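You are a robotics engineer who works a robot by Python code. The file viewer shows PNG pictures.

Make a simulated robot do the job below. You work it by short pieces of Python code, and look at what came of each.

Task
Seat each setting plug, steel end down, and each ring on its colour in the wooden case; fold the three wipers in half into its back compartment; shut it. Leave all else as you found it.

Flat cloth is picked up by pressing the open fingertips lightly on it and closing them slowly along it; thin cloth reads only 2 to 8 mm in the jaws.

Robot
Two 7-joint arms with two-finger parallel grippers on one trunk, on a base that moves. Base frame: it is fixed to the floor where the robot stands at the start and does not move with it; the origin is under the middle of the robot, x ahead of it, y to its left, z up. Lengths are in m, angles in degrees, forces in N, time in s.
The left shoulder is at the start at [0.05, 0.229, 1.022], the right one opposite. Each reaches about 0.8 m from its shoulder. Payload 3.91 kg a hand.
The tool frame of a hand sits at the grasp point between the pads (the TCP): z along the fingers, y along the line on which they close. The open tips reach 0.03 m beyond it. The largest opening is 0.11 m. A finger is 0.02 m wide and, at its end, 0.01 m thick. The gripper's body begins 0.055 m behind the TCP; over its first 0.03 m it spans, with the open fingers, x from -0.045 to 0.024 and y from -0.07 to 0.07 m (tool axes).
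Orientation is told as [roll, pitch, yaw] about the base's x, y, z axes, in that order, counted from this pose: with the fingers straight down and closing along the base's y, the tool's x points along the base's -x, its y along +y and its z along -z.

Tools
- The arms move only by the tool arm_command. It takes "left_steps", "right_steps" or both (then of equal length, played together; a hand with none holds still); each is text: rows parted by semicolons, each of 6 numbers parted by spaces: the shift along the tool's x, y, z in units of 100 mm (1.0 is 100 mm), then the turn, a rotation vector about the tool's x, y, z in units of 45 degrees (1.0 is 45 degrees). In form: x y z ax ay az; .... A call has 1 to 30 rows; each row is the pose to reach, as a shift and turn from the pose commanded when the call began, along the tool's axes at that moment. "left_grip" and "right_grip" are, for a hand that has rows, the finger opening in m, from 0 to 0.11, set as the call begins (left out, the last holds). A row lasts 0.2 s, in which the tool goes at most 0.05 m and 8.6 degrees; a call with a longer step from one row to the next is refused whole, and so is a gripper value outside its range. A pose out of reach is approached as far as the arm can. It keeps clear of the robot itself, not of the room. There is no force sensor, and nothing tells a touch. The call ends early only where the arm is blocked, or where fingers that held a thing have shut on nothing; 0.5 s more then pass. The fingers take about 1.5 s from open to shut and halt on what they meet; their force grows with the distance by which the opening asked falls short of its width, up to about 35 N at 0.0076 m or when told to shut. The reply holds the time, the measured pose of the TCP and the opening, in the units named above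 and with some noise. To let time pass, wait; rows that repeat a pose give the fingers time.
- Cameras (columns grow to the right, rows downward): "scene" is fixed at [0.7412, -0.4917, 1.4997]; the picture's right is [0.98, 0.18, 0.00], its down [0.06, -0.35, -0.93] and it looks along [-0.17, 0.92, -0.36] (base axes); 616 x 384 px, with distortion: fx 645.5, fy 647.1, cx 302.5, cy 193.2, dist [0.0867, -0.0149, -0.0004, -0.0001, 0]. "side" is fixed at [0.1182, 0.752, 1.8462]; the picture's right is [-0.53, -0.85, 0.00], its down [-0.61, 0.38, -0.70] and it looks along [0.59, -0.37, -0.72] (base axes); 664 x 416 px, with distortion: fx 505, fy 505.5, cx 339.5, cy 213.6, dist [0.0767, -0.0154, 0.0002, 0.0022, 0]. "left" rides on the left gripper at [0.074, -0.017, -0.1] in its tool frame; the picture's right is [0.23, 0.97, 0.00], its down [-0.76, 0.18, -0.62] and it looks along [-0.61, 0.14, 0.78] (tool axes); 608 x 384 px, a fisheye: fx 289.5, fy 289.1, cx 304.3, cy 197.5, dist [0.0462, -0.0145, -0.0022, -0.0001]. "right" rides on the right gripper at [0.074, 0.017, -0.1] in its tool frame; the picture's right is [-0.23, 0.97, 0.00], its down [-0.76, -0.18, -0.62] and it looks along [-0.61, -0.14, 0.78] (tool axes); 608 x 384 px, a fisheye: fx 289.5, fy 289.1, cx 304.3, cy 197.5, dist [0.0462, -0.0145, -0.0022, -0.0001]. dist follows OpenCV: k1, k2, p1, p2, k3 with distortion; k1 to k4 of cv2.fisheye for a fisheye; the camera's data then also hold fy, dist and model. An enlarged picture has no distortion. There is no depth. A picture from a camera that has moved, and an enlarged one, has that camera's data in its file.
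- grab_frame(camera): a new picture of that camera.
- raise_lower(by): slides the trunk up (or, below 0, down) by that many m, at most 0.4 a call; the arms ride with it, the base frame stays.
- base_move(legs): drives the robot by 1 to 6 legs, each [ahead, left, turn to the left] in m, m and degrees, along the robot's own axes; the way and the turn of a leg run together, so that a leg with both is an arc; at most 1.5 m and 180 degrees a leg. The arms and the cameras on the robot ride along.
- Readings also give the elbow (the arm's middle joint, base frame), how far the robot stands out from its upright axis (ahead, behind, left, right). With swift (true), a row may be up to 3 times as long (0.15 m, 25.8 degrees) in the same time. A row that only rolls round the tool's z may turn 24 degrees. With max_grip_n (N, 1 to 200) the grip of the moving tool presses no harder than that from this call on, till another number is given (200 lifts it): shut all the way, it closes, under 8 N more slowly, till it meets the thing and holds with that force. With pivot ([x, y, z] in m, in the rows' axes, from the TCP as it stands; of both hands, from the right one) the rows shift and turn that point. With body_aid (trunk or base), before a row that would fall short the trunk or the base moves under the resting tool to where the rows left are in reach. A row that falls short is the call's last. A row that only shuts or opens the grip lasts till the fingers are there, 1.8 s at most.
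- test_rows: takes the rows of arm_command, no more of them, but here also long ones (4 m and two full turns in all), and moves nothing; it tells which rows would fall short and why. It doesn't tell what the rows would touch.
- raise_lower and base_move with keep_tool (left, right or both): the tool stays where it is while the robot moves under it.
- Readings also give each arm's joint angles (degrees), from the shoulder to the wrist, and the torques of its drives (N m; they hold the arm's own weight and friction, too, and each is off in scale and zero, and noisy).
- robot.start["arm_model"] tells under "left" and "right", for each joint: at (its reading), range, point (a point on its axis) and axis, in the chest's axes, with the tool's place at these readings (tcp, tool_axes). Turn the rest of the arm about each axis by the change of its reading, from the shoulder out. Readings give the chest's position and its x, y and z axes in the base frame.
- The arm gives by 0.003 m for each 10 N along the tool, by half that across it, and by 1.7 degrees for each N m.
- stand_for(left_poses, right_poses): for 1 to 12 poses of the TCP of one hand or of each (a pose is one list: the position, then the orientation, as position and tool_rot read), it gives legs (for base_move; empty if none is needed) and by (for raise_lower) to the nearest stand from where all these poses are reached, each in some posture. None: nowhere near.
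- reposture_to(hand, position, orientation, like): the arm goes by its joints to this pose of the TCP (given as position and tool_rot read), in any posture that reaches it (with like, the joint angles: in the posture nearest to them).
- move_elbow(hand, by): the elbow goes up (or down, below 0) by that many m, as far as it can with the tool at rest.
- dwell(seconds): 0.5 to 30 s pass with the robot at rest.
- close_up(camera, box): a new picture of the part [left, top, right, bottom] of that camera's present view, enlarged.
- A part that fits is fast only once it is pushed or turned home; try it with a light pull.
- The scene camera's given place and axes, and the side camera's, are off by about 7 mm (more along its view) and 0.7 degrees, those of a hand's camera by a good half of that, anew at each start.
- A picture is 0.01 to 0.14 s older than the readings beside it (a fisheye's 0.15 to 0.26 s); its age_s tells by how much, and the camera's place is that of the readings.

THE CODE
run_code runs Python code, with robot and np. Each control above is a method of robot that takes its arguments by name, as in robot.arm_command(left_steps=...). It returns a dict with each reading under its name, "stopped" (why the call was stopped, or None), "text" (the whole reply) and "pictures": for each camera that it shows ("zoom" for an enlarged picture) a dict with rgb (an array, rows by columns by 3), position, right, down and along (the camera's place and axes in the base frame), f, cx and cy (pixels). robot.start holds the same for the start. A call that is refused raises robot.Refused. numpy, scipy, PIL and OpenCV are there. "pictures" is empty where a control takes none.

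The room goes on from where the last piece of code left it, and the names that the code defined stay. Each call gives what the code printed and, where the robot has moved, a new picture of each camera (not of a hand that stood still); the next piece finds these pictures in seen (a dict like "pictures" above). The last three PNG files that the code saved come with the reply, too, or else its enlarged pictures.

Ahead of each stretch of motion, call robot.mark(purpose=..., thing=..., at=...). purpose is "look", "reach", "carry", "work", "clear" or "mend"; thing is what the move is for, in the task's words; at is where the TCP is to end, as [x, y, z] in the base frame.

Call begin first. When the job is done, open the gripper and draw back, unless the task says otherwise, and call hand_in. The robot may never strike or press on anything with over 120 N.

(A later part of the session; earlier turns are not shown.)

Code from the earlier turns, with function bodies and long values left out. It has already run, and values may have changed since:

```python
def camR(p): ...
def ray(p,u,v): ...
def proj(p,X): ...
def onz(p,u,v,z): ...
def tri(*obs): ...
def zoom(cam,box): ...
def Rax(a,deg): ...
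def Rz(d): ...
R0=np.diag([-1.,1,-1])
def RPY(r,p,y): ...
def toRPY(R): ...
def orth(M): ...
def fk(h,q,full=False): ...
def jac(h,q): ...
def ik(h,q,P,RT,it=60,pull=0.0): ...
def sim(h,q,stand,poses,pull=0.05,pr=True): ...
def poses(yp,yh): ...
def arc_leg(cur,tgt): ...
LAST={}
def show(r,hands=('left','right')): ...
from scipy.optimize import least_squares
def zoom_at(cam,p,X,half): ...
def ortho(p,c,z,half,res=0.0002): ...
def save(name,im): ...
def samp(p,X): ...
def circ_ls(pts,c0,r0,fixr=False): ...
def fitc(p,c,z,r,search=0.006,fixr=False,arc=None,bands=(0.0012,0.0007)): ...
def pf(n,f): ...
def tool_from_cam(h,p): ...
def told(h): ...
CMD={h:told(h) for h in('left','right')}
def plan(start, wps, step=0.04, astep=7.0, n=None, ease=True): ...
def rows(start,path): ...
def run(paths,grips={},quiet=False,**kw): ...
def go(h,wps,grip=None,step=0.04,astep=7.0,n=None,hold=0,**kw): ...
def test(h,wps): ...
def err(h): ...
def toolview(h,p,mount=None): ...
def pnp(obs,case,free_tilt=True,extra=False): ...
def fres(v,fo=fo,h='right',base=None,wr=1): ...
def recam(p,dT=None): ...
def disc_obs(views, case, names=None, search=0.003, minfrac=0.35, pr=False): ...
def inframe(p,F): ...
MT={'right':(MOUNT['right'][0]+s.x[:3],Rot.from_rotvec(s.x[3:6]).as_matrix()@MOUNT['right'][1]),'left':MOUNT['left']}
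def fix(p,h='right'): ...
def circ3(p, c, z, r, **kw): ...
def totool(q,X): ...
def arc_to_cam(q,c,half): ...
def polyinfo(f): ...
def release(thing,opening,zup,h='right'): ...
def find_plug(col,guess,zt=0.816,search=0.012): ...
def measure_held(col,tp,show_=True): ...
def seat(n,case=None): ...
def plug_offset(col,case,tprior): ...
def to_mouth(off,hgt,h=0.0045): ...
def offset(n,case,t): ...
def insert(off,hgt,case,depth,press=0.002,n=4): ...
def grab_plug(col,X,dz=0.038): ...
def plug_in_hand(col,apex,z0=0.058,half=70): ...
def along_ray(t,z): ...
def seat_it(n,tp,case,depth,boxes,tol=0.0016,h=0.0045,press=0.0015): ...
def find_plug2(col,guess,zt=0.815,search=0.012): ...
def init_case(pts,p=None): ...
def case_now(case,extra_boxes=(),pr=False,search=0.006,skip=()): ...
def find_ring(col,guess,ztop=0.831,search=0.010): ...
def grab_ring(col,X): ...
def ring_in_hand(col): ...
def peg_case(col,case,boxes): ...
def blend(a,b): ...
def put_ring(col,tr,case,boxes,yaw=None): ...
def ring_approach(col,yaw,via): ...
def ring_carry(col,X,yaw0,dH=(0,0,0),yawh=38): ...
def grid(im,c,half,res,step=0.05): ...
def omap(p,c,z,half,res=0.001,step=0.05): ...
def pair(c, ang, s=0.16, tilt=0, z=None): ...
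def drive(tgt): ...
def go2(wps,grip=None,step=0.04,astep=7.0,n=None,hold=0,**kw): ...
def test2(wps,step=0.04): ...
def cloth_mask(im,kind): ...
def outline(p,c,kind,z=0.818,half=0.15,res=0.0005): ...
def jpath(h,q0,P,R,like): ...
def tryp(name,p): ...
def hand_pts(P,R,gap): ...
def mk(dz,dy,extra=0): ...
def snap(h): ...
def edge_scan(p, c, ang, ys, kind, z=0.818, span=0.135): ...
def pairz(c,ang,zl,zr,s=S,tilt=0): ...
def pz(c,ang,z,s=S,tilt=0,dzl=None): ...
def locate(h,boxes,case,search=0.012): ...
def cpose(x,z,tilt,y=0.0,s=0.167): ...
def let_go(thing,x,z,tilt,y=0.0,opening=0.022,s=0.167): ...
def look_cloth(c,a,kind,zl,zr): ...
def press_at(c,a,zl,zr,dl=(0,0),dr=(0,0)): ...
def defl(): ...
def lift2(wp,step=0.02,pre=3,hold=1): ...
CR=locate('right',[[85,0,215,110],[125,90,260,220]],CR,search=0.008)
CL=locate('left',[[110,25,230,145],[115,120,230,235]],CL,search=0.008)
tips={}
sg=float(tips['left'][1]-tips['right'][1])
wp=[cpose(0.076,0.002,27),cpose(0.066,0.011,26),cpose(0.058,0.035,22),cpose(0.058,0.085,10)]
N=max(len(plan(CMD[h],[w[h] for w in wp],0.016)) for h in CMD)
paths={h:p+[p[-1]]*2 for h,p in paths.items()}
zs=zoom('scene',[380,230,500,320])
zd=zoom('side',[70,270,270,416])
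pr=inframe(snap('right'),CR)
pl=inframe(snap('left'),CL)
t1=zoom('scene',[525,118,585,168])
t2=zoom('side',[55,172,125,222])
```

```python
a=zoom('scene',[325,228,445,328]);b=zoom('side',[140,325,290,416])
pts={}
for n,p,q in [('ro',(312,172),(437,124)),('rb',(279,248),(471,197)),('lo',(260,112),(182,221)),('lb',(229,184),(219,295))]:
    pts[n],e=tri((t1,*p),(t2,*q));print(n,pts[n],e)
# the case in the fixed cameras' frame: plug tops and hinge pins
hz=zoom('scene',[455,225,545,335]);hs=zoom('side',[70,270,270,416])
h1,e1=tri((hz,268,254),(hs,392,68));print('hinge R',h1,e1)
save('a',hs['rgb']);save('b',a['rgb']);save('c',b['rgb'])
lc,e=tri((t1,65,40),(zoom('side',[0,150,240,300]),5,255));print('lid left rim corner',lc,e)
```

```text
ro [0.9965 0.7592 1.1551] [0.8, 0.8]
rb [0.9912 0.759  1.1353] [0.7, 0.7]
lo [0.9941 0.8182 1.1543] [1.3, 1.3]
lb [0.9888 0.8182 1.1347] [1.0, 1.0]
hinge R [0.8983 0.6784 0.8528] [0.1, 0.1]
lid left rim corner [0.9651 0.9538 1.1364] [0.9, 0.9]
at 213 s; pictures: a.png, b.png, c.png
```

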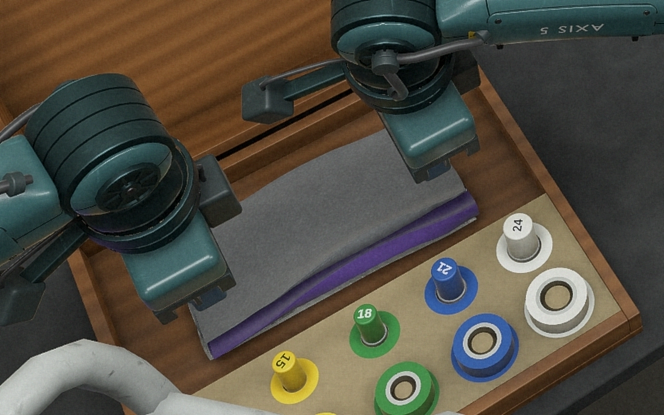

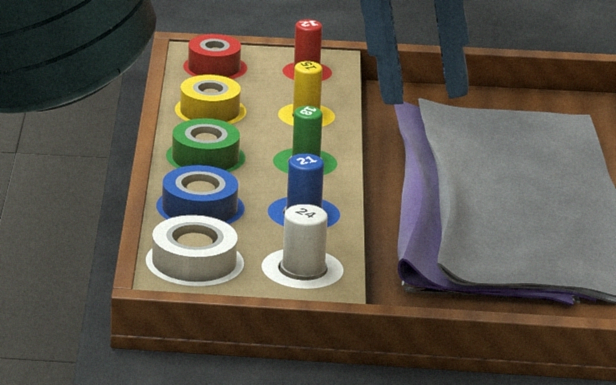

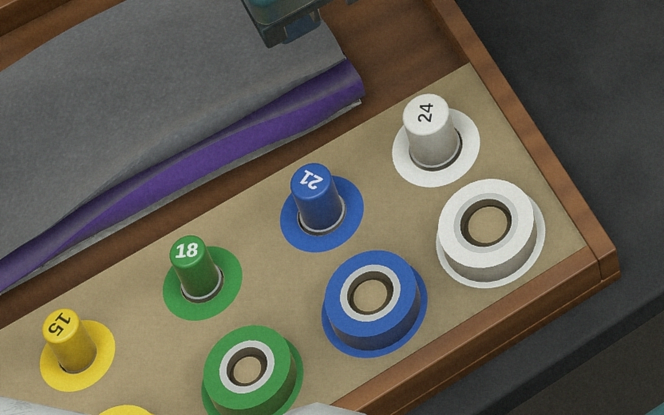

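```python
LID=dict(hx=0.204,hz=0.0045,u=0.3135,w=0.024,th0=106.0,a=0.006)
CF=(CR[0].copy(),Rz(3.5))
def lid_pt(th,u,w,y=0):
    t=np.radians(th);return CF[0]+CF[1]@np.array([LID['hx']-u*np.cos(t)+w*np.sin(t),y,LID['hz']+u*np.sin(t)+w*np.cos(t)])
def phi(th): return np.interp(th,[0,30,70,106],[8,22,36,48])
def lid_pose(th,back=0,off=np.zeros(3)):
    R=CF[1]@Rax([0,1,0],-phi(th))@R0
    return lid_pt(th,LID['u'],LID['w'])+off-R[:,2]*(0.03-LID['a']+back),R
qR=LAST['right_joint angles'];ch=LAST['chest position']
for cz in (1.0225,1.12):
    print(cz)
    ps=[('via',np.array([0.80,0.75,1.12]),RPY(0,-25,-40)),('pre',*lid_pose(106,0.04))]+[('%d'%t,*lid_pose(t)) for t in(106,90,75,60,45,30,15,0)]
    sim('right',qR,(ch[0],ch[1],3.0,cz),ps,pull=0.02)
print(lid_pose(106),lid_pose(0))
wp=[(np.array([0.80,0.75,1.12]),Rz(3.5)@Rax([0,1,0],-28)@RPY(0,0,-40)),lid_pose(106,0.04)]+[lid_pose(t) for t in np.linspace(106,0,12)]
print(robot.test_rows(right_steps=rows(CMD['right'],wp),left_steps=rows(CMD['left'],[(np.array([0.64,1.13,1.0]),RPY(0,0,-70))]*len(wp)))['text'])
```

```text
1.0225
via      [128.  22. -93.  83. -82. 111. -81.] err 0.000 0.0 elbow [0.61 0.54 1.2 ]
pre      [ 124.   17.  -92.   62.  -99.   79. -134.] err 0.000 0.0 elbow [0.63 0.57 1.19]
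106      [ 121.   15.  -93.   57. -100.   75. -136.] err 0.000 0.0 elbow [0.64 0.59 1.18]
90       [ 127.   21.  -90.   73.  -94.   86. -129.] err 0.000 0.0 elbow [0.61 0.55 1.2 ]
75       [ 131.   27.  -88.   87.  -87.   93. -120.] err 0.000 0.0 elbow [0.59 0.52 1.21]
60       [ 134.   32.  -86.  102.  -78.   98. -110.] err 0.000 0.0 elbow [0.58 0.49 1.21]
45       [135.  36. -84. 116. -70.  98. -99.] err 0.000 0.0 elbow [0.57 0.48 1.21]
30       [133.  38. -85. 129. -66.  93. -88.] err 0.000 0.0 elbow [0.57 0.47 1.2 ]
15       [128.  38. -89. 139. -67.  86. -80.] err 0.000 0.0 elbow [0.59 0.47 1.18]
0        [118.  36. -98. 144. -77.  79. -74.] err 0.001 0.1 elbow [0.62 0.48 1.15]
1.12
via      [119.  27. -95.  96. -87. 104. -72.] err 0.000 0.0 elbow [0.63 0.52 1.26]
pre      [ 117.   23.  -95.   78. -106.   73. -122.] err 0.000 0.0 elbow [0.64 0.54 1.25]
106      [ 114.   21.  -97.   72. -108.   69. -124.] err 0.000 0.0 elbow [0.65 0.55 1.24]
90       [ 120.   27.  -94.   88. -101.   79. -118.] err 0.000 0.0 elbow [0.63 0.52 1.26]
75       [ 123.   32.  -92.  103.  -94.   87. -110.] err 0.000 0.0 elbow [0.61 0.49 1.27]
60       [ 125.   36.  -90.  116.  -87.   90. -100.] err 0.000 0.0 elbow [0.6  0.48 1.27]
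45       [125.  38. -89. 129. -82.  90. -89.] err 0.000 0.0 elbow [0.59 0.47 1.27]
30       [122.  37. -92. 140. -82.  86. -78.] err 0.000 0.0 elbow [0.6  0.47 1.26]
15       [114.  34. -99. 144. -89.  81. -69.] err 0.015 2.6 elbow [0.63 0.49 1.23]
0        [ 102.   32. -110.  144. -103.   77.  -66.] err 0.008 1.4 elbow [0.65 0.5  1.17]
(array([0.9786, 0.7921, 1.1602]), array([[-0.6679, -0.061 ,  0.7418],
       [-0.0408,  0.9981,  0.0454],
       [-0.7431,  0.    , -0.6691]])) (array([0.5709, 0.7671, 0.8972]), array([[-0.9884, -0.061 ,  0.1389],
       [-0.0605,  0.9981,  0.0085],
       [-0.1392,  0.    , -0.9903]]))
right hand would fall short: row 14 (row 14: the arm would meet the robot's body; short by 0.042 m and 3.0 degrees; another posture of the arm reaches the last pose; with body_aid the robot looks for a place from which the rows are in reach)
at 213 s; pictures: scene, side
```

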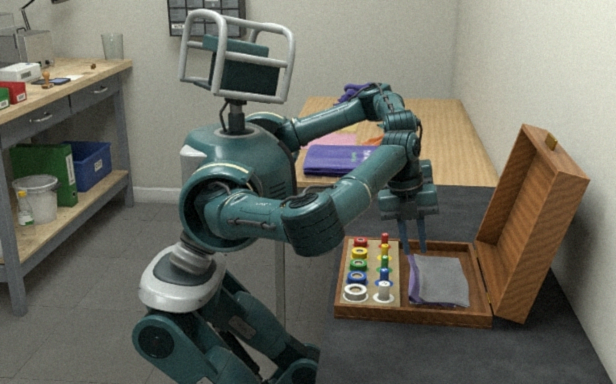

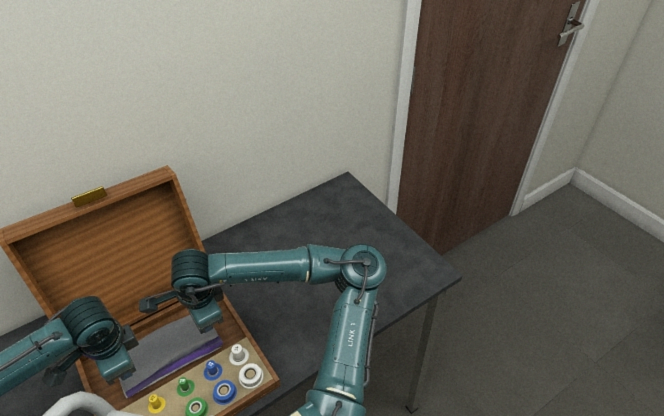

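```python
def phi(th): return np.interp(th,[0,30,70,106],[12,25,42,58])
for sh in [(0.075,-0.04,0),(0.085,-0.06,0),(0.095,-0.08,0)]:
    sh=np.array(sh)
    wp=[(np.array([0.80,0.75,1.10]),Rz(3.5)@Rax([0,1,0],-30)@RPY(0,0,-40)),lid_pose(106,0.04)]+[lid_pose(t) for t in np.linspace(106,-1.5,14)]
    wp=[(P+sh,R) for P,R in wp]
    wp2=wp+[(wp[-1][0]+[-0.015,0,0],wp[-1][1])]
    wp3=wp[:3]+[(wp[2][0]+[0.015,0,0.005],wp[2][1])]
    for w in (wp2,wp3):
        print(sh,robot.test_rows(right_steps=rows(CMD['right'],w),left_steps=rows(CMD['left'],[(np.array([0.66,1.13,1.0]),RPY(0,0,-70))]*len(w)))['text'][:160])
ps=[('via',np.array([0.80,0.75,1.12]),RPY(0,-25,-40)),('pre',*lid_pose(106,0.04))]+[('%d'%t,*lid_pose(t)) for t in(106,90,75,60,45,30,15,0)]
sim('right',qR,(ch[0]-0.085,ch[1]+0.06,3.0,1.0225),ps,pull=0.02)
```

```text
[ 0.075 -0.04   0.   ] every row is in reach
[ 0.075 -0.04   0.   ] every row is in reach
[ 0.085 -0.06   0.   ] every row is in reach
[ 0.085 -0.06   0.   ] every row is in reach
[ 0.095 -0.08   0.   ] every row is in reach
[ 0.095 -0.08   0.   ] every row is in reach
via      [ 124.   22.  -96.   65.  -90.  107. -100.] err 0.000 0.0 elbow [0.54 0.6  1.18]
pre      [ 119.   20.  -94.   54. -105.   63. -142.] err 0.000 0.0 elbow [0.55 0.62 1.17]
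106      [ 115.   14.  -94.   42. -104.   59. -148.] err 0.000 0.0 elbow [0.57 0.65 1.15]
90       [ 122.   24.  -93.   63. -100.   73. -140.] err 0.000 0.0 elbow [0.54 0.59 1.18]
75       [ 127.   32.  -91.   80.  -95.   84. -132.] err 0.000 0.0 elbow [0.51 0.56 1.19]
60       [ 130.   39.  -90.   95.  -88.   91. -124.] err 0.000 0.0 elbow [0.49 0.52 1.19]
45       [ 130.   45.  -89.  110.  -81.   94. -115.] err 0.000 0.0 elbow [0.48 0.5  1.18]
30       [ 129.   49.  -90.  123.  -77.   93. -106.] err 0.000 0.0 elbow [0.47 0.48 1.16]
15       [ 123.   52.  -94.  133.  -78.   89. -100.] err 0.000 0.0 elbow [0.47 0.47 1.13]
0        [ 114.   52. -101.  137.  -86.   83.  -97.] err 0.000 0.0 elbow [0.49 0.47 1.1 ]
at 213 s; pictures: scene, side
```

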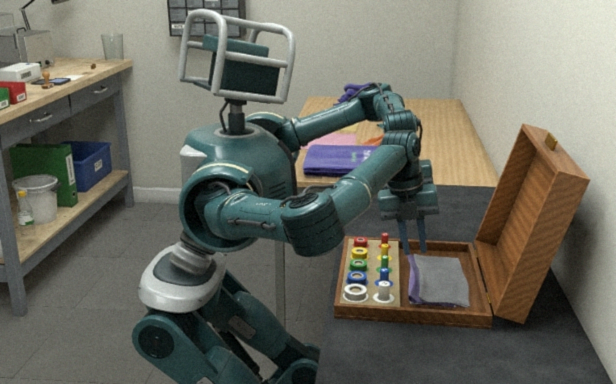

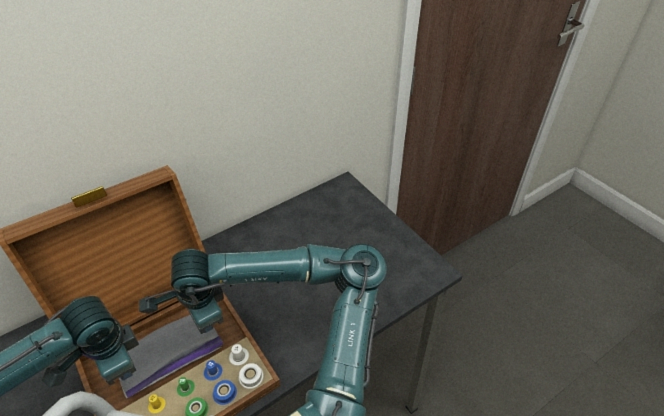

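```python
robot.mark(purpose='reach',thing='lid of the wooden case',at=[float(x) for x in lid_pose(106)[0]])
drive((0.23,0.91,3))
wr=[(np.array([0.745,0.765,1.09]),Rz(3.5)@Rax([0,1,0],-30)@RPY(0,0,-42)),lid_pose(106,0.085),lid_pose(106,0.04)]
pR=plan(CMD['right'],wr,step=0.04,astep=7.5)
Pl=np.array([0.58,1.21,1.0]);Rl=RPY(0,0,-60)
n1=len(pR)*2//3
pL=plan(CMD['left'],[(Pl,Rl)],n=n1);pL=pL+[pL[-1]]*(len(pR)-n1+3);pR=pR+[pR[-1]]*3
for P,R in pR[:-3]:
    hp=hand_pts(P,R,0.085);loc=(hp-CF[0])@CF[1]-[LID['hx'],0,LID['hz']];t=np.radians(106)
    u=-loc[:,0]*np.cos(t)+loc[:,2]*np.sin(t);w=loc[:,0]*np.sin(t)+loc[:,2]*np.cos(t)
    print('%.3f'%np.hypot(np.maximum(u-0.3,0),np.maximum(-w,0)).min(),end=' ')
t=robot.test_rows(left_steps=rows(CMD['left'],pL),right_steps=rows(CMD['right'],pR))['text'];print(len(pR),t)
if t.startswith('every'):
    r=run({'left':pL,'right':pR},{'right':0.085});err('right')
    zt_=zoom('right',[200,70,420,290]);zs=zoom('scene',[490,90,600,180])
```

```text
t 214.8 stopped None base [0.2307, 0.9158, 3.3] chest [0.2308, 0.9154, 1.0227]
  left [0.649, 0.9192, 0.9651] [9.9, -0.3, -86.2] gap 0.0224 q [111.8, 12.6, -90.7, 96.3, 101.8, -90.4, -5.6] elb [0.55, 1.2109, 1.1361] tq [11.72, 0.41, 5.95, -1.56, -0.13, -0.01, -0.06]
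  right [0.6615, 0.7531, 0.9602] [10.1, -0.1, -86.0] gap 0.0218 q [110.2, 49.3, -89.9, 114.8, -80.7, 94.2, -25.0] elb [0.5099, 0.479, 1.0978] tq [10.79, -1.94, 6.25, -1.64, -0.04, -0.11, 0.06]
0.187 0.185 0.182 0.178 0.174 0.169 0.164 0.158 0.152 0.146 0.138 0.129 0.118 0.106 0.093 0.080 0.063 0.035 0.018 22 every row is in reach
t 219.3 stopped None base [0.2303, 0.9161, 3.3] chest [0.2306, 0.9155, 1.0229]
  left [0.5796, 1.2097, 0.9981] [-0.6, -0.2, -59.9] gap 0.0224 q [117.1, 63.8, -89.4, 115.4, 112.8, -106.8, -8.0] elb [0.39, 1.4238, 1.094] tq [8.1, -3.04, 5.35, -1.5, 0.05, 0.01, -0.06]
  right [0.9404, 0.7939, 1.1803] [0.1, -58.3, 3.5] gap 0.0853 q [116.1, 20.6, -86.6, 55.9, -111.2, 66.7, -141.4] elb [0.5642, 0.615, 1.1551] tq [15.65, -0.67, 5.03, -0.07, -0.45, -0.68, 0.16]
  told-cmd mm [-1.49  3.79  1.99] deg [ 0.03 -0.3   0.01] rpy [  0.03 -58.3    3.49]
at 219 s; pictures: scene, right, left, side, 666_zoom.png, 667_zoom.png
```

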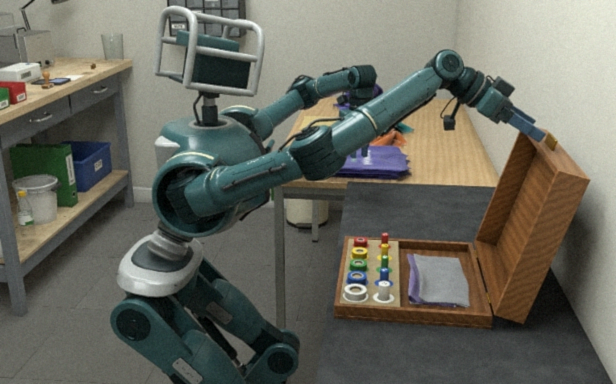

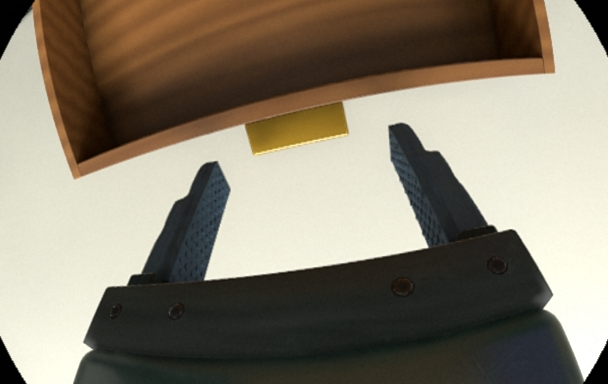

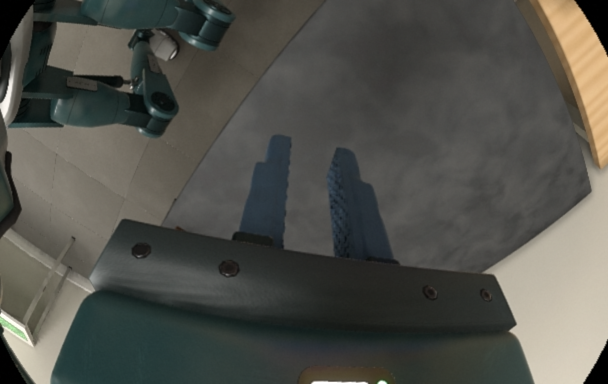

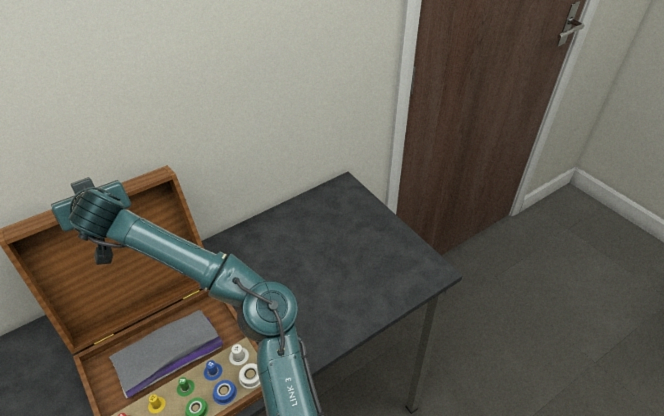

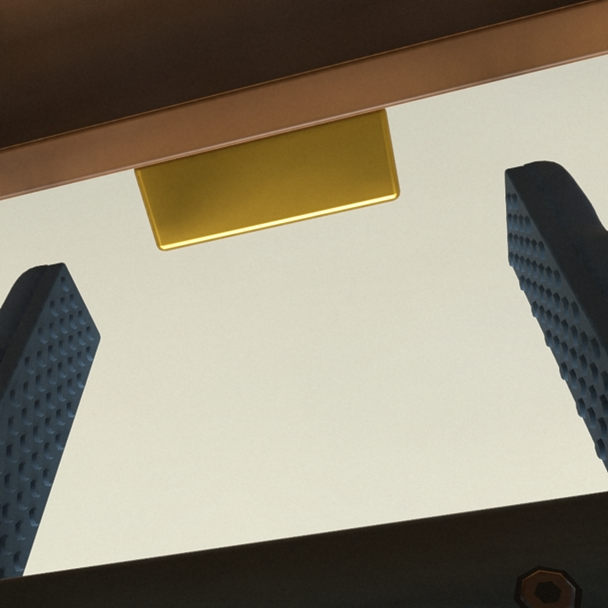

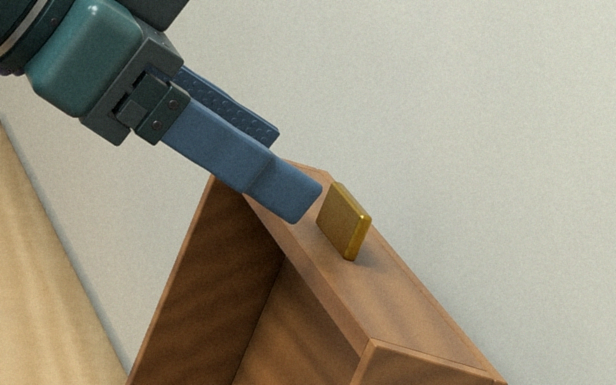

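```python
za=zoom('right',[45,140,115,210]);zb=zoom('right',[520,40,590,110]);zc=zoom('right',[232,85,362,170])
save('a',np.hstack([za['rgb'],zb['rgb']]));save('b',zc['rgb'])
```

```text
at 219 s; pictures: a.png, b.png
```

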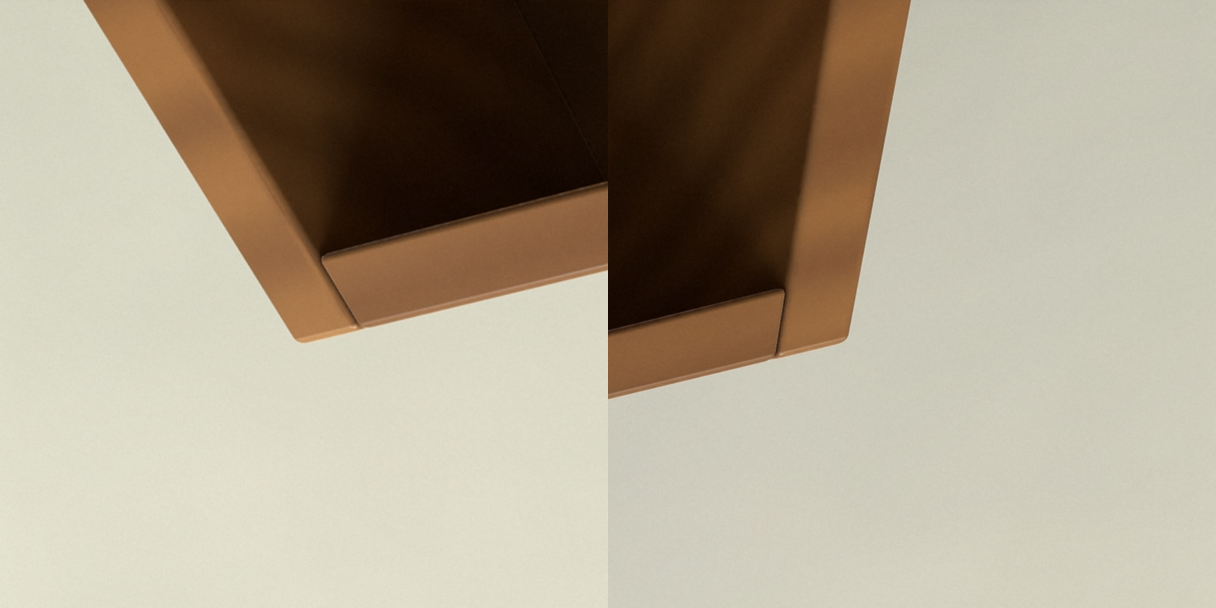

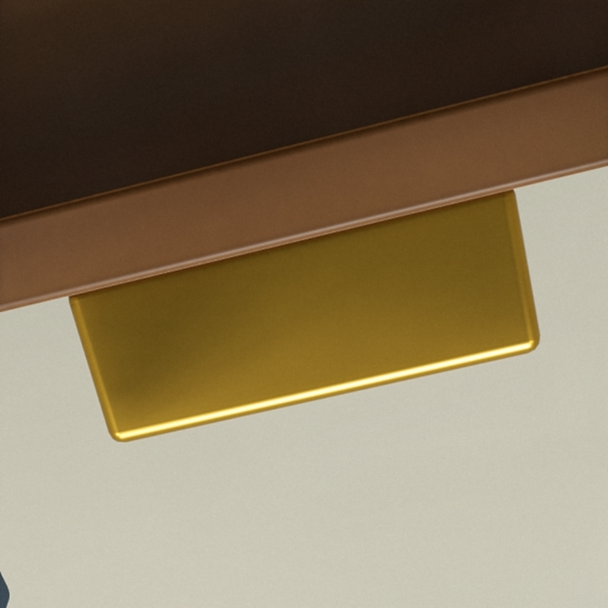

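```python
ob=[(fix(za),(299,344),(0.300,0.0,-0.165)),(fix(zb),(848-608,341),(0.300,0.0,0.165)),(fix(zc),(113,444),(0.320,None,-0.03)),(fix(zc),(542,349),(0.320,None,0.03))]
def lres(v):
    o=[]
    for p,uv,(u,w,y) in ob:
        X=lid_pt(106,u+(v[5] if w is None else 0),(v[4] if w is None else 0.001),y);c=lid_pt(106,0.3,0,0)
        X=c+Rz(v[3])@Rax([1,0,0],v[6])@(X-c)+v[:3]
        o+=list((proj(p,X)[0]-uv)/p['f']*0.18)
    return np.array(o)
s_=least_squares(lres,[0,0,0,0,0.022,0,0],x_scale=[1e-3]*3+[.3,1e-3,1e-3,.3]);v=s_.x;print('shift',v[:3]*1000,'yaw',v[3],'tab w',v[4],'du',v[5],'roll',v[6],np.round(s_.fun*1000,2))
t=np.radians(106);eu=CF[1]@np.array([-np.cos(t),0,np.sin(t)]);ew=CF[1]@np.array([np.sin(t),0,np.cos(t)])
piv=lid_pt(106,0.3135,v[4]+0.002)+v[:3]
P,R=told('right');print('pivot told',piv,'in tool',R.T@(piv-P)*1000,'model',lid_pt(106,.3135,.024),'radial diff',(piv-lid_pt(106,.3135,.024))@eu*1000,'tang',(piv-lid_pt(106,.3135,.024))@ew*1000)
im=zs['rgb'].copy()
```

```text
shift [ 1.1969 -0.3386  1.3809] yaw 0.29482779230285966 tab w 0.019961422478251167 du 0.0022646640931378113 roll -0.6811655637815202 [-0. -0.  0.  0.  0.  0. -0. -0.]
pivot told [0.9957 0.7927 1.1461] in tool [ 0.1339 -4.3028 64.4218] model [0.9965 0.7932 1.1441] radial diff 1.6509768504289277 tang -1.2906888398383172
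at 219 s; pictures: none, as the robot has not moved
```

```python
LID['u']=0.3145;LID['w']=0.023
piv=piv+eu*0.001
Pc,Rc=CMD['right'];tgt=Pc+(piv-R[:,2]*0.024-P)
r=go('right',[(Pc+(tgt-Pc)*0.45+Rc[:,1]*(-0.002),Rc),(tgt,Rc)],step=0.016,hold=1,quiet=True);Pt,Rt=err('right')
print('pivot in tool',Rt.T@(piv-Pt)*1000)
r=go('right',[CMD['right']],grip=0.0,max_grip_n=15,hold=1);err('right')
zt_=zoom('right',[200,70,420,290]);zs=zoom('scene',[510,110,580,170])
```

```text
told-cmd mm [-1.29  3.31  2.52] deg [ 0.09 -0.36 -0.  ] rpy [  0.12 -58.37   3.39]
pivot in tool [ 0.562   0.4795 24.1381]
t 223.1 stopped None base [0.2303, 0.9162, 3.3] chest [0.2305, 0.9158, 1.0229]
  right [0.9753, 0.7919, 1.1608] [0.1, -58.4, 3.5] gap 0.0598 q [113.0, 15.7, -86.6, 44.6, -110.5, 61.6, -147.2] elb [0.5761, 0.6411, 1.1431] tq [17.1, 0.26, 4.47, -0.95, -0.69, -0.56, 0.08]
  told-cmd mm [-1.18  4.06  2.64] deg [ 0.06 -0.37  0.07] rpy [  0.08 -58.38   3.5 ]
at 223 s; pictures: scene, right, side, 677_zoom.png, 678_zoom.png
```

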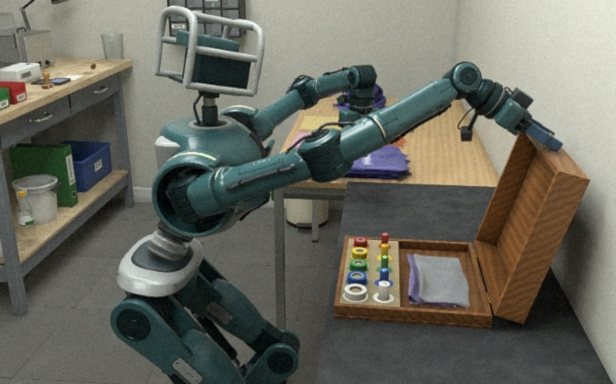

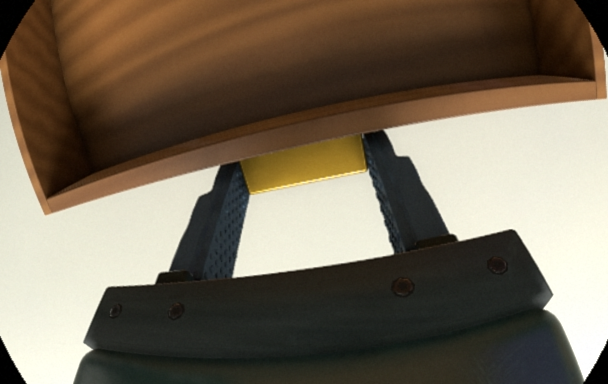

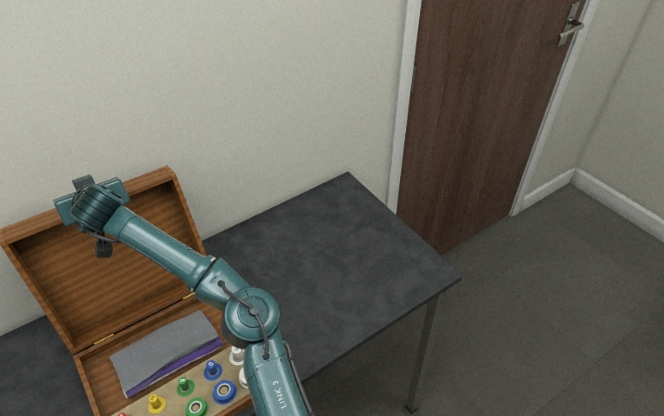

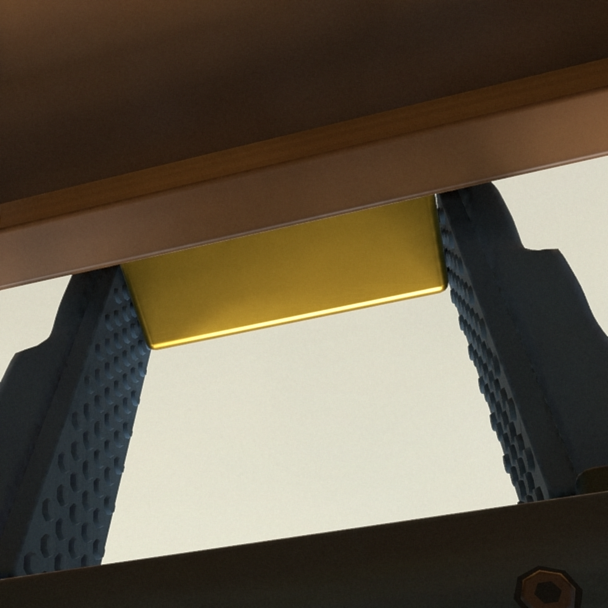

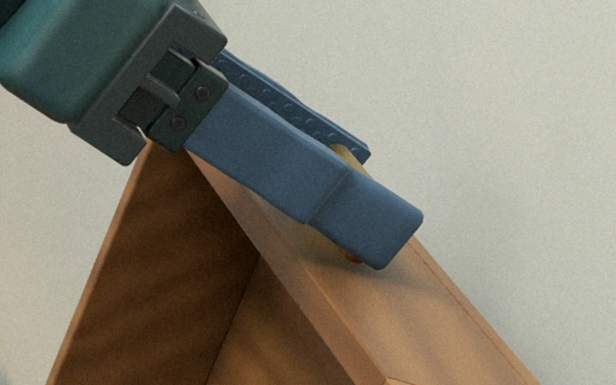

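```python
off0=CMD['right'][0]-lid_pose(106)[0];off1=-np.array([0.0002,0.0015,0.0005]);print(off0*1000)
def lp(th): 
    s=np.clip(th/106,0,1);return lid_pose(th,off=off0*s+off1*(1-s))
robot.mark(purpose='work',thing='lid of the wooden case',at=[float(x) for x in lp(0)[0]])
ths=[105,103,100,96,92,88,84,80,76,72,68,64.5,62,62]
p=[lp(t) for t in ths]
print(robot.test_rows(right_steps=rows(CMD['right'],p+[lp(t) for t in np.linspace(58,-1,15)]))['text'])
r=run({'right':p});err('right')
zt_=zoom('right',[200,70,420,290]);zs=zoom_at('scene',seen['scene'],lid_pt(62,0.31,0.02),30)
```

```text
[ 1.6209 -4.1981 -0.4339]
every row is in reach
t 226.1 stopped None base [0.2304, 0.9162, 3.3] chest [0.2316, 0.9157, 1.0227]
  right [0.7459, 0.7775, 1.1574] [-0.5, -38.6, 4.1] gap 0.0598 q [124.9, 37.8, -82.8, 94.2, -92.6, 95.1, -124.7] elb [0.5119, 0.5271, 1.172] tq [16.28, -0.83, 8.82, -3.55, -1.08, -0.32, 0.22]
  told-cmd mm [-0.29  2.91  1.02] deg [-0.42 -0.    0.24] rpy [ -0.54 -38.57   4.08]
at 226 s; pictures: scene, right, side, 683_zoom.png, 684_zoom.png
```

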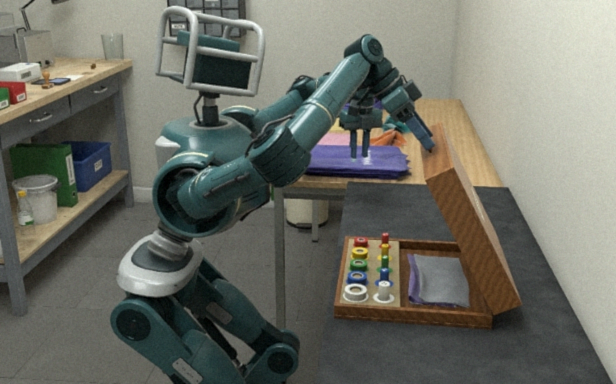

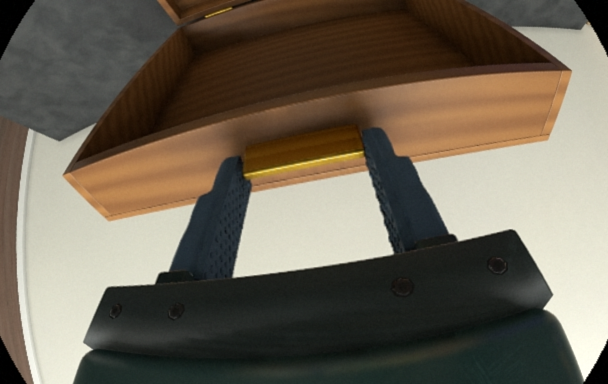

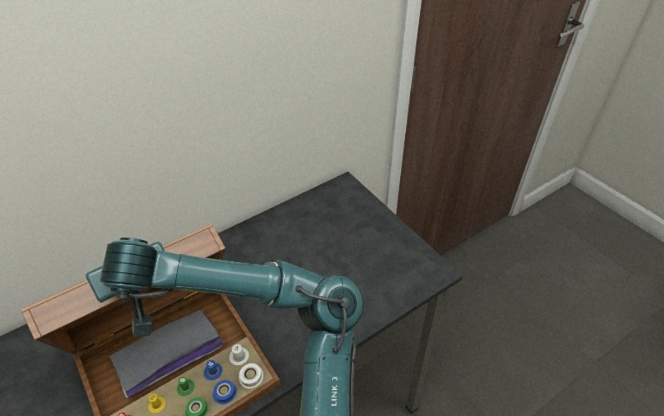

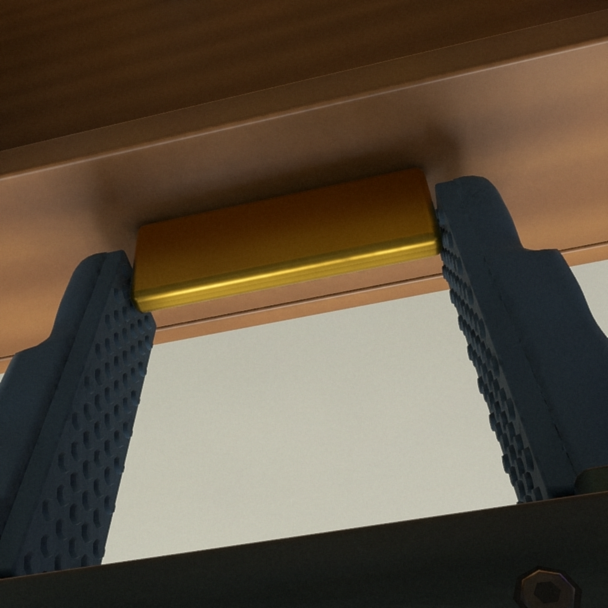

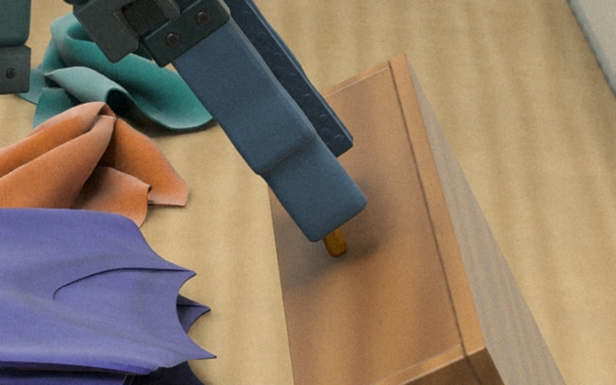

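```python
zc=zoom('right',[232,110,377,200]);save('a',zc['rgb'])
def tabtool(z,pts):
    q=toolview('right',z,MT['right'])
    for n,(a,b) in pts.items():
        (o,d1),(o,d2)=ray(q,*a),ray(q,*b)
        f=lambda v:np.r_[proj(q,[v[0],v[2]-0.0295,v[1]])[0]-a,proj(q,[v[0],v[2]+0.0295,v[1]])[0]-b]
        s=least_squares(f,[0,0.025,0],x_scale=1e-3);print(n,'x,z,y',s.x*1000,np.round(s.fun,1))
tabtool(zt_,{'base front':((137,225),(423,168)),'outer front':((133,299),(438,237)),'outer back':((140,312),(440,251))})
```

```text
base front x,z,y [ 9.6112 38.6138  0.1994] [ 0.4  2.1 -0.4 -1.9]
outer front x,z,y [ 3.1819 21.6167 -0.2075] [-0.1 -0.6  0.1  0.5]
outer back x,z,y [-0.1622 22.0017 -0.0868] [-0.2 -1.   0.2  0.9]
at 226 s; pictures: a.png
```

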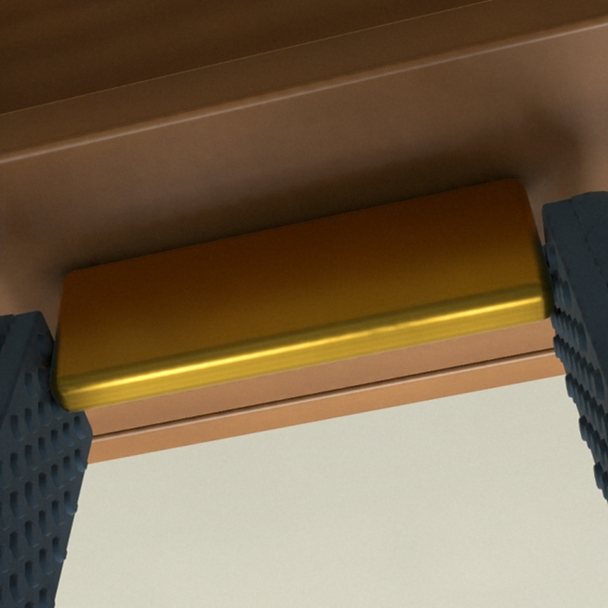

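```python
phi62=float(phi(62))
def phi(th): return np.interp(th,[0,40,62,106],[60,46,phi62,58])
pA=[lp(t) for t in(60.5,57,53,49,45,42,40)]
print(robot.test_rows(right_steps=rows(CMD['right'],pA))['text'])
for back in (0.14,0.17,0.20):
    sh=back*Rz(3.3)[:,0]
    w=pA+[(P+sh,R) for P,R in [lp(t) for t in np.linspace(40,-2,10)]]+[(lp(0)[0]+sh-lp(0)[1][:,2]*0.04,lp(0)[1])]
    print(back,robot.test_rows(right_steps=rows(CMD['right'],w))['text'][:200])
ch=LAST['chest position']
q=sim('right',LAST['right_joint angles'],(ch[0],ch[1],3.3,1.0227),[('40',*lp(40))],pull=0.02)
q=sim('right',q,(ch[0]-0.18,ch[1]-0.01,3.3,1.0227),[('%d'%t,*lp(t)) for t in(40,20,0)],pull=0.02)
sc=robot.start['pictures']['scene'];print('bench behind',onz(seen['scene'],22,312,0),onz(seen['scene'],130,212,0))
```

```text
every row is in reach
0.14 right hand would fall short: row 18 (row 18: joint 4 at its end (1 is at the shoulder); short by 0.018 m and 0.0 degrees; the last pose is in reach with the trunk moved by 0.1 m; with body_aid the rob
0.17 every row is in reach
0.2 every row is in reach
40       [ 125.   51.  -83.  129.  -96.   93. -103.] err 0.000 0.0 elbow [0.48 0.47 1.15]
40       [ 116.   38.  -90.   94. -107.   79. -123.] err 0.000 0.0 elbow [0.35 0.52 1.13]
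20       [ 110.   49.  -96.  121. -125.   76. -102.] err 0.000 0.0 elbow [0.33 0.47 1.1 ]
0        [  96.   51. -106.  132. -157.   76.  -85.] err 0.000 0.0 elbow [0.34 0.46 1.04]
bench behind [-0.9064  1.7353  0.    ] [-0.9323  2.8799  0.    ]
at 226 s; pictures: scene, side
```

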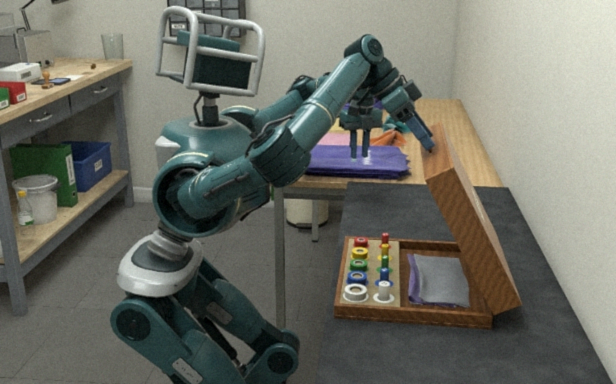

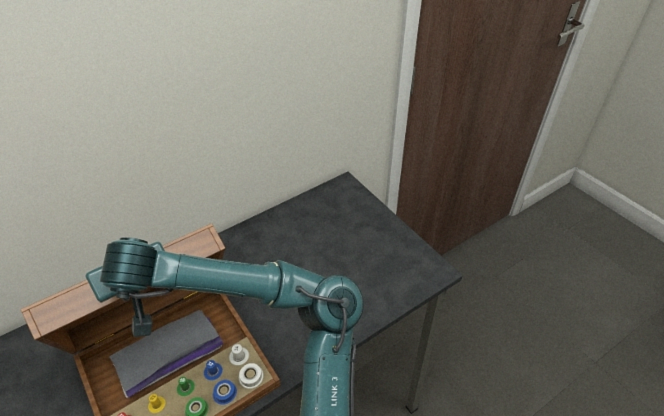

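```python
r=run({'right':pA});Pb,Rb=err('right')
assert abs(r['right_finger_gap']-0.059)<0.003
bL=told('left')
r=robot.base_move(legs=[[-0.20,0,0]],keep_tool='right');show(r);print(r['text'][:200])
P1,R1=told('left');D=R1@bL[1].T;CMD['left']=(P1+D@(CMD['left'][0]-bL[0]),D@CMD['left'][1])
Pa,Ra=err('right');print('moved mm',(Pa-Pb)*1000)
zt_=zoom('right',[200,70,420,290]);zs=zoom_at('scene',seen['scene'],lid_pt(40,0.31,0.02),30)
```

```text
t 227.9 stopped None base [0.2303, 0.9162, 3.3] chest [0.2312, 0.9158, 1.0232]
  right [0.6436, 0.7718, 1.0882] [-0.5, -46.5, 4.1] gap 0.0598 q [124.9, 50.6, -81.9, 129.1, -96.2, 93.7, -102.8] elb [0.478, 0.4731, 1.147] tq [10.52, -1.74, 6.15, -4.37, -0.92, 0.46, 0.16]
  told-cmd mm [-0.81  2.84  2.65] deg [-0.31 -0.48  0.27] rpy [ -0.49 -46.46   4.12]
t 232.4 stopped None base [0.029, 0.9085, 3.0] chest [0.0287, 0.9046, 1.0225]
  left [0.3777, 1.1988, 0.9977] [-0.6, -0.2, -59.9] gap 0.0224 q [117.1, 63.8, -89.4, 115.4, 112.8, -106.8, -8.0] elb [0.187, 1.4121, 1.093] tq [8.1, -3.46, 5.24, -1.47, 0.02, -0.01, -0.06]
  right [0.642, 0.7724, 1.0872] [-0.4, -46.4, 4.2] gap 0.0598 q [114.5, 35.8, -89.0, 88.6, -107.6, 77.6, -126.2] elb [0.3391, 0.527, 1.1319] tq [18.09, -0.37, 8.48, -2.47, -1.09, -0.02, 0.06]
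time: 232.4
left_position: [0.3777, 1.1988, 0.9977]
left_tool_rot: [-0.6, -0.2, -59.9]
left_finger_gap: 0.0224
left_joint angles: [117.1, 63.8, -89.4, 115.4, 112.8, -106.8, -8.0]
left_joint torques: [
  told-cmd mm [-2.59  3.3   1.49] deg [-0.25 -0.46  0.42] rpy [ -0.4  -46.44   4.21]
moved mm [-1.7806  0.4608 -1.1576]
at 232 s; pictures: scene, right, left, side, 698_zoom.png, 699_zoom.png
```

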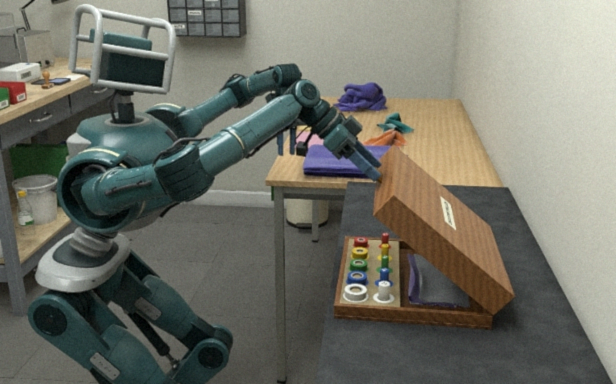

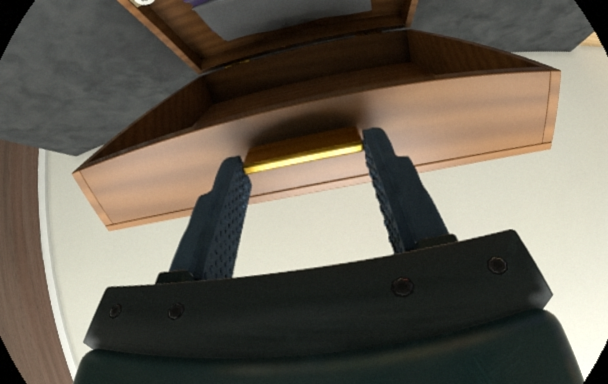

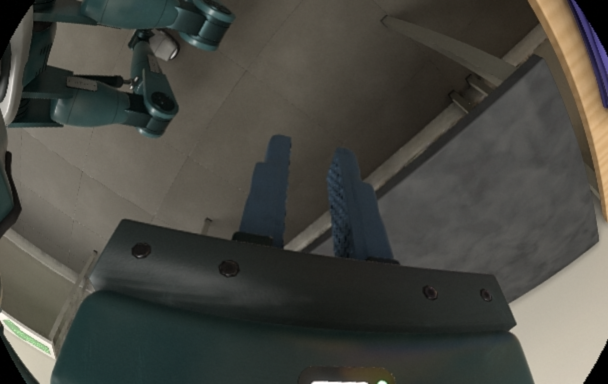

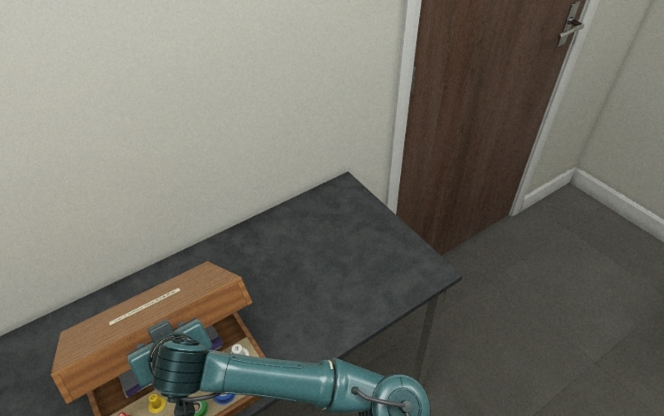

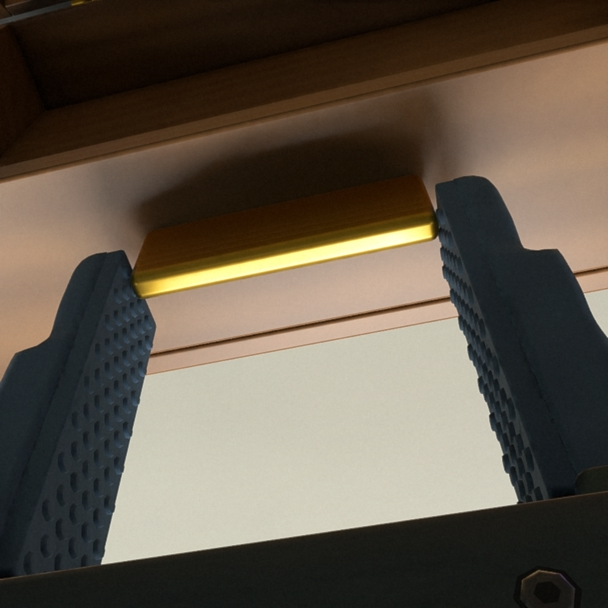

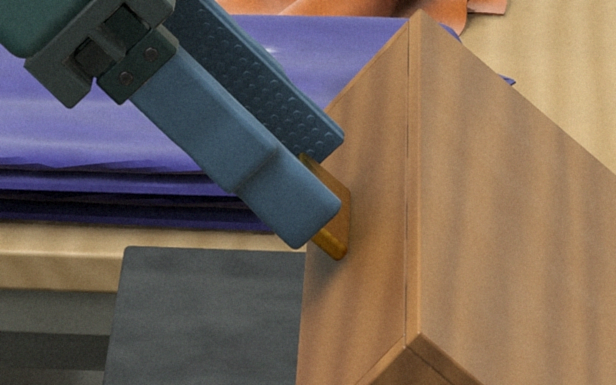

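```python
e_now=Pa-CMD['right'][0];LID['u']=0.3135
o40=CMD['right'][0]-lid_pose(40)[0]
def lp2(th):
    s=np.clip((th-22)/18,0,1);return lid_pose(th,off=o40*s-e_now*(1-s))
p=[lp2(t) for t in(38.5,35.5,32,28,24,20,16,12.5,9,6,3.8,2.2,1.1,0.3,0.3,0.3)]
print(robot.test_rows(right_steps=rows(CMD['right'],p))['text'])
r=run({'right':p});err('right')
zt_=zoom('right',[120,40,490,290]);zs=zoom('scene',[310,215,510,335]);zs2=zoom('scene',[320,265,390,325])
```

```text
every row is in reach
t 235.7 stopped None base [0.0291, 0.9085, 3.0] chest [0.028, 0.9047, 1.0202]
  right [0.5508, 0.7681, 0.8899] [0.0, -60.3, 4.7] gap 0.0598 q [94.9, 50.0, -103.1, 127.2, -154.8, 73.0, -88.8] elb [0.317, 0.4659, 1.0339] tq [12.85, 2.07, 7.05, -3.3, -1.69, 1.29, 0.09]
  told-cmd mm [-5.08  5.21  5.09] deg [-0.02 -0.36  1.1 ] rpy [ -0.09 -60.25   4.68]
at 236 s; pictures: scene, right, side, 704_zoom.png, 705_zoom.png, 706_zoom.png
```

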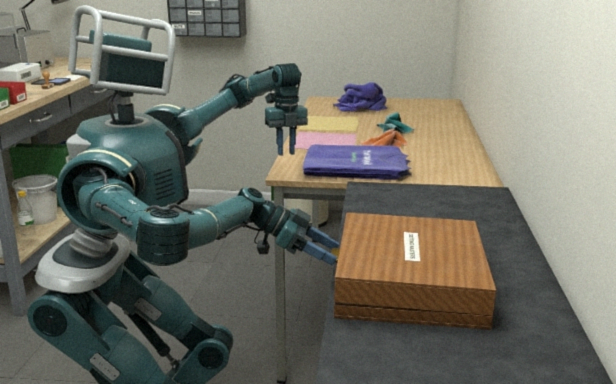

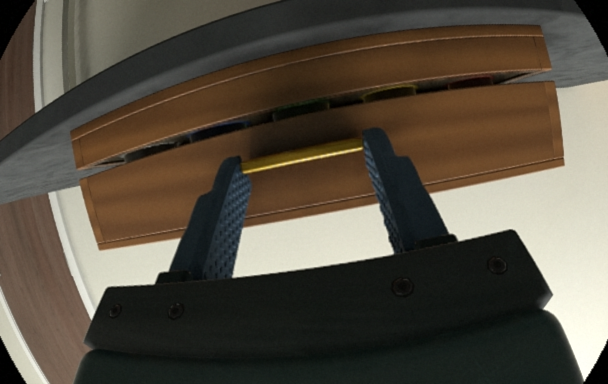

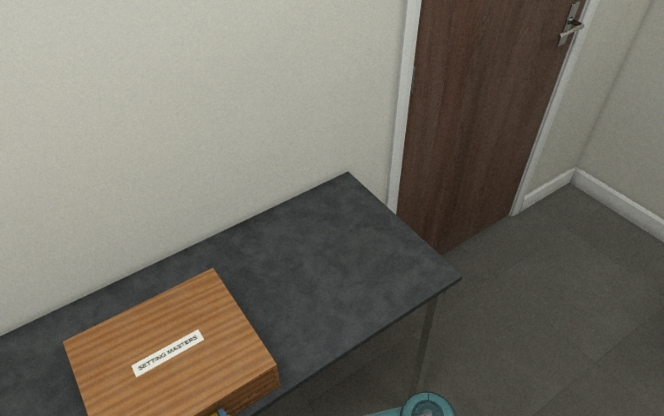

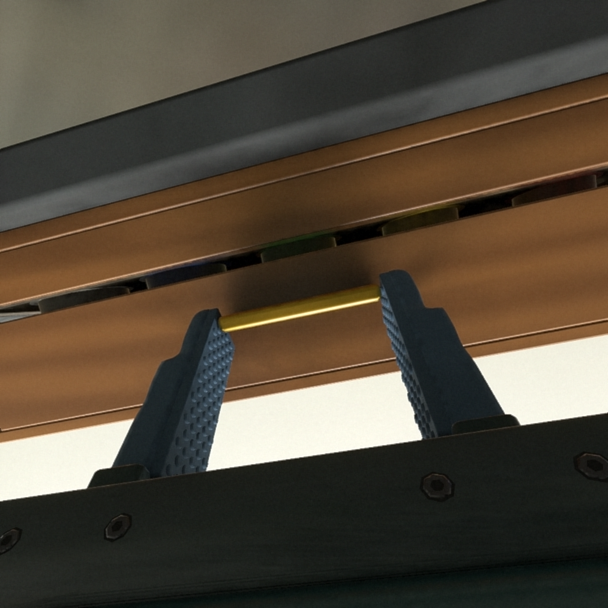

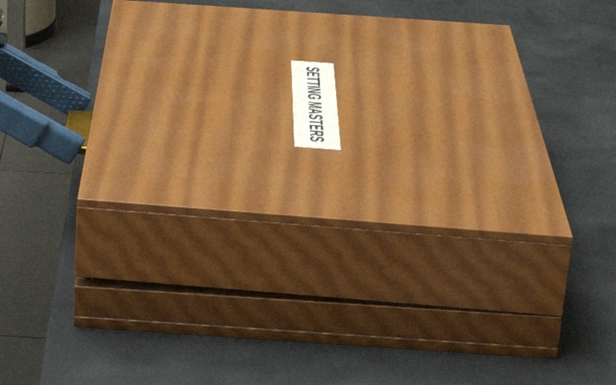

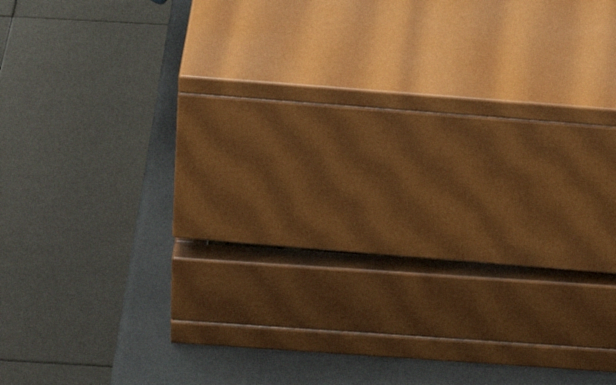

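```python
P,R=CMD['right'];Pb,_=told('right')
r=run({'right':[(P+[0,0,-0.003],R),(P+[-0.0003,0,-0.006],R),(P+[-0.0003,0,-0.006],R),(P+[-0.0003,0,-0.006],R)]});Pa,_=err('right');print((Pa-Pb)*1000)
zt_=zoom('right',[120,40,490,290]);zs=zoom('scene',[310,215,510,335]);zs2=zoom('scene',[320,265,390,325])
```

```text
t 236.6 stopped None base [0.0291, 0.9085, 3.0] chest [0.0279, 0.9047, 1.0202]
  right [0.5507, 0.7678, 0.8838] [0.1, -60.1, 4.7] gap 0.0598 q [94.1, 50.0, -103.5, 127.0, -155.7, 72.5, -88.4] elb [0.317, 0.466, 1.0309] tq [13.85, 2.95, 7.13, -4.35, -1.85, 1.61, 0.11]
  told-cmd mm [-4.73  5.14  5.03] deg [ 0.06 -0.24  1.26] rpy [  0.09 -60.14   4.69]
[ 0.0468 -0.0722 -6.0565]
at 237 s; pictures: scene, right, side, 711_zoom.png, 712_zoom.png, 713_zoom.png
```

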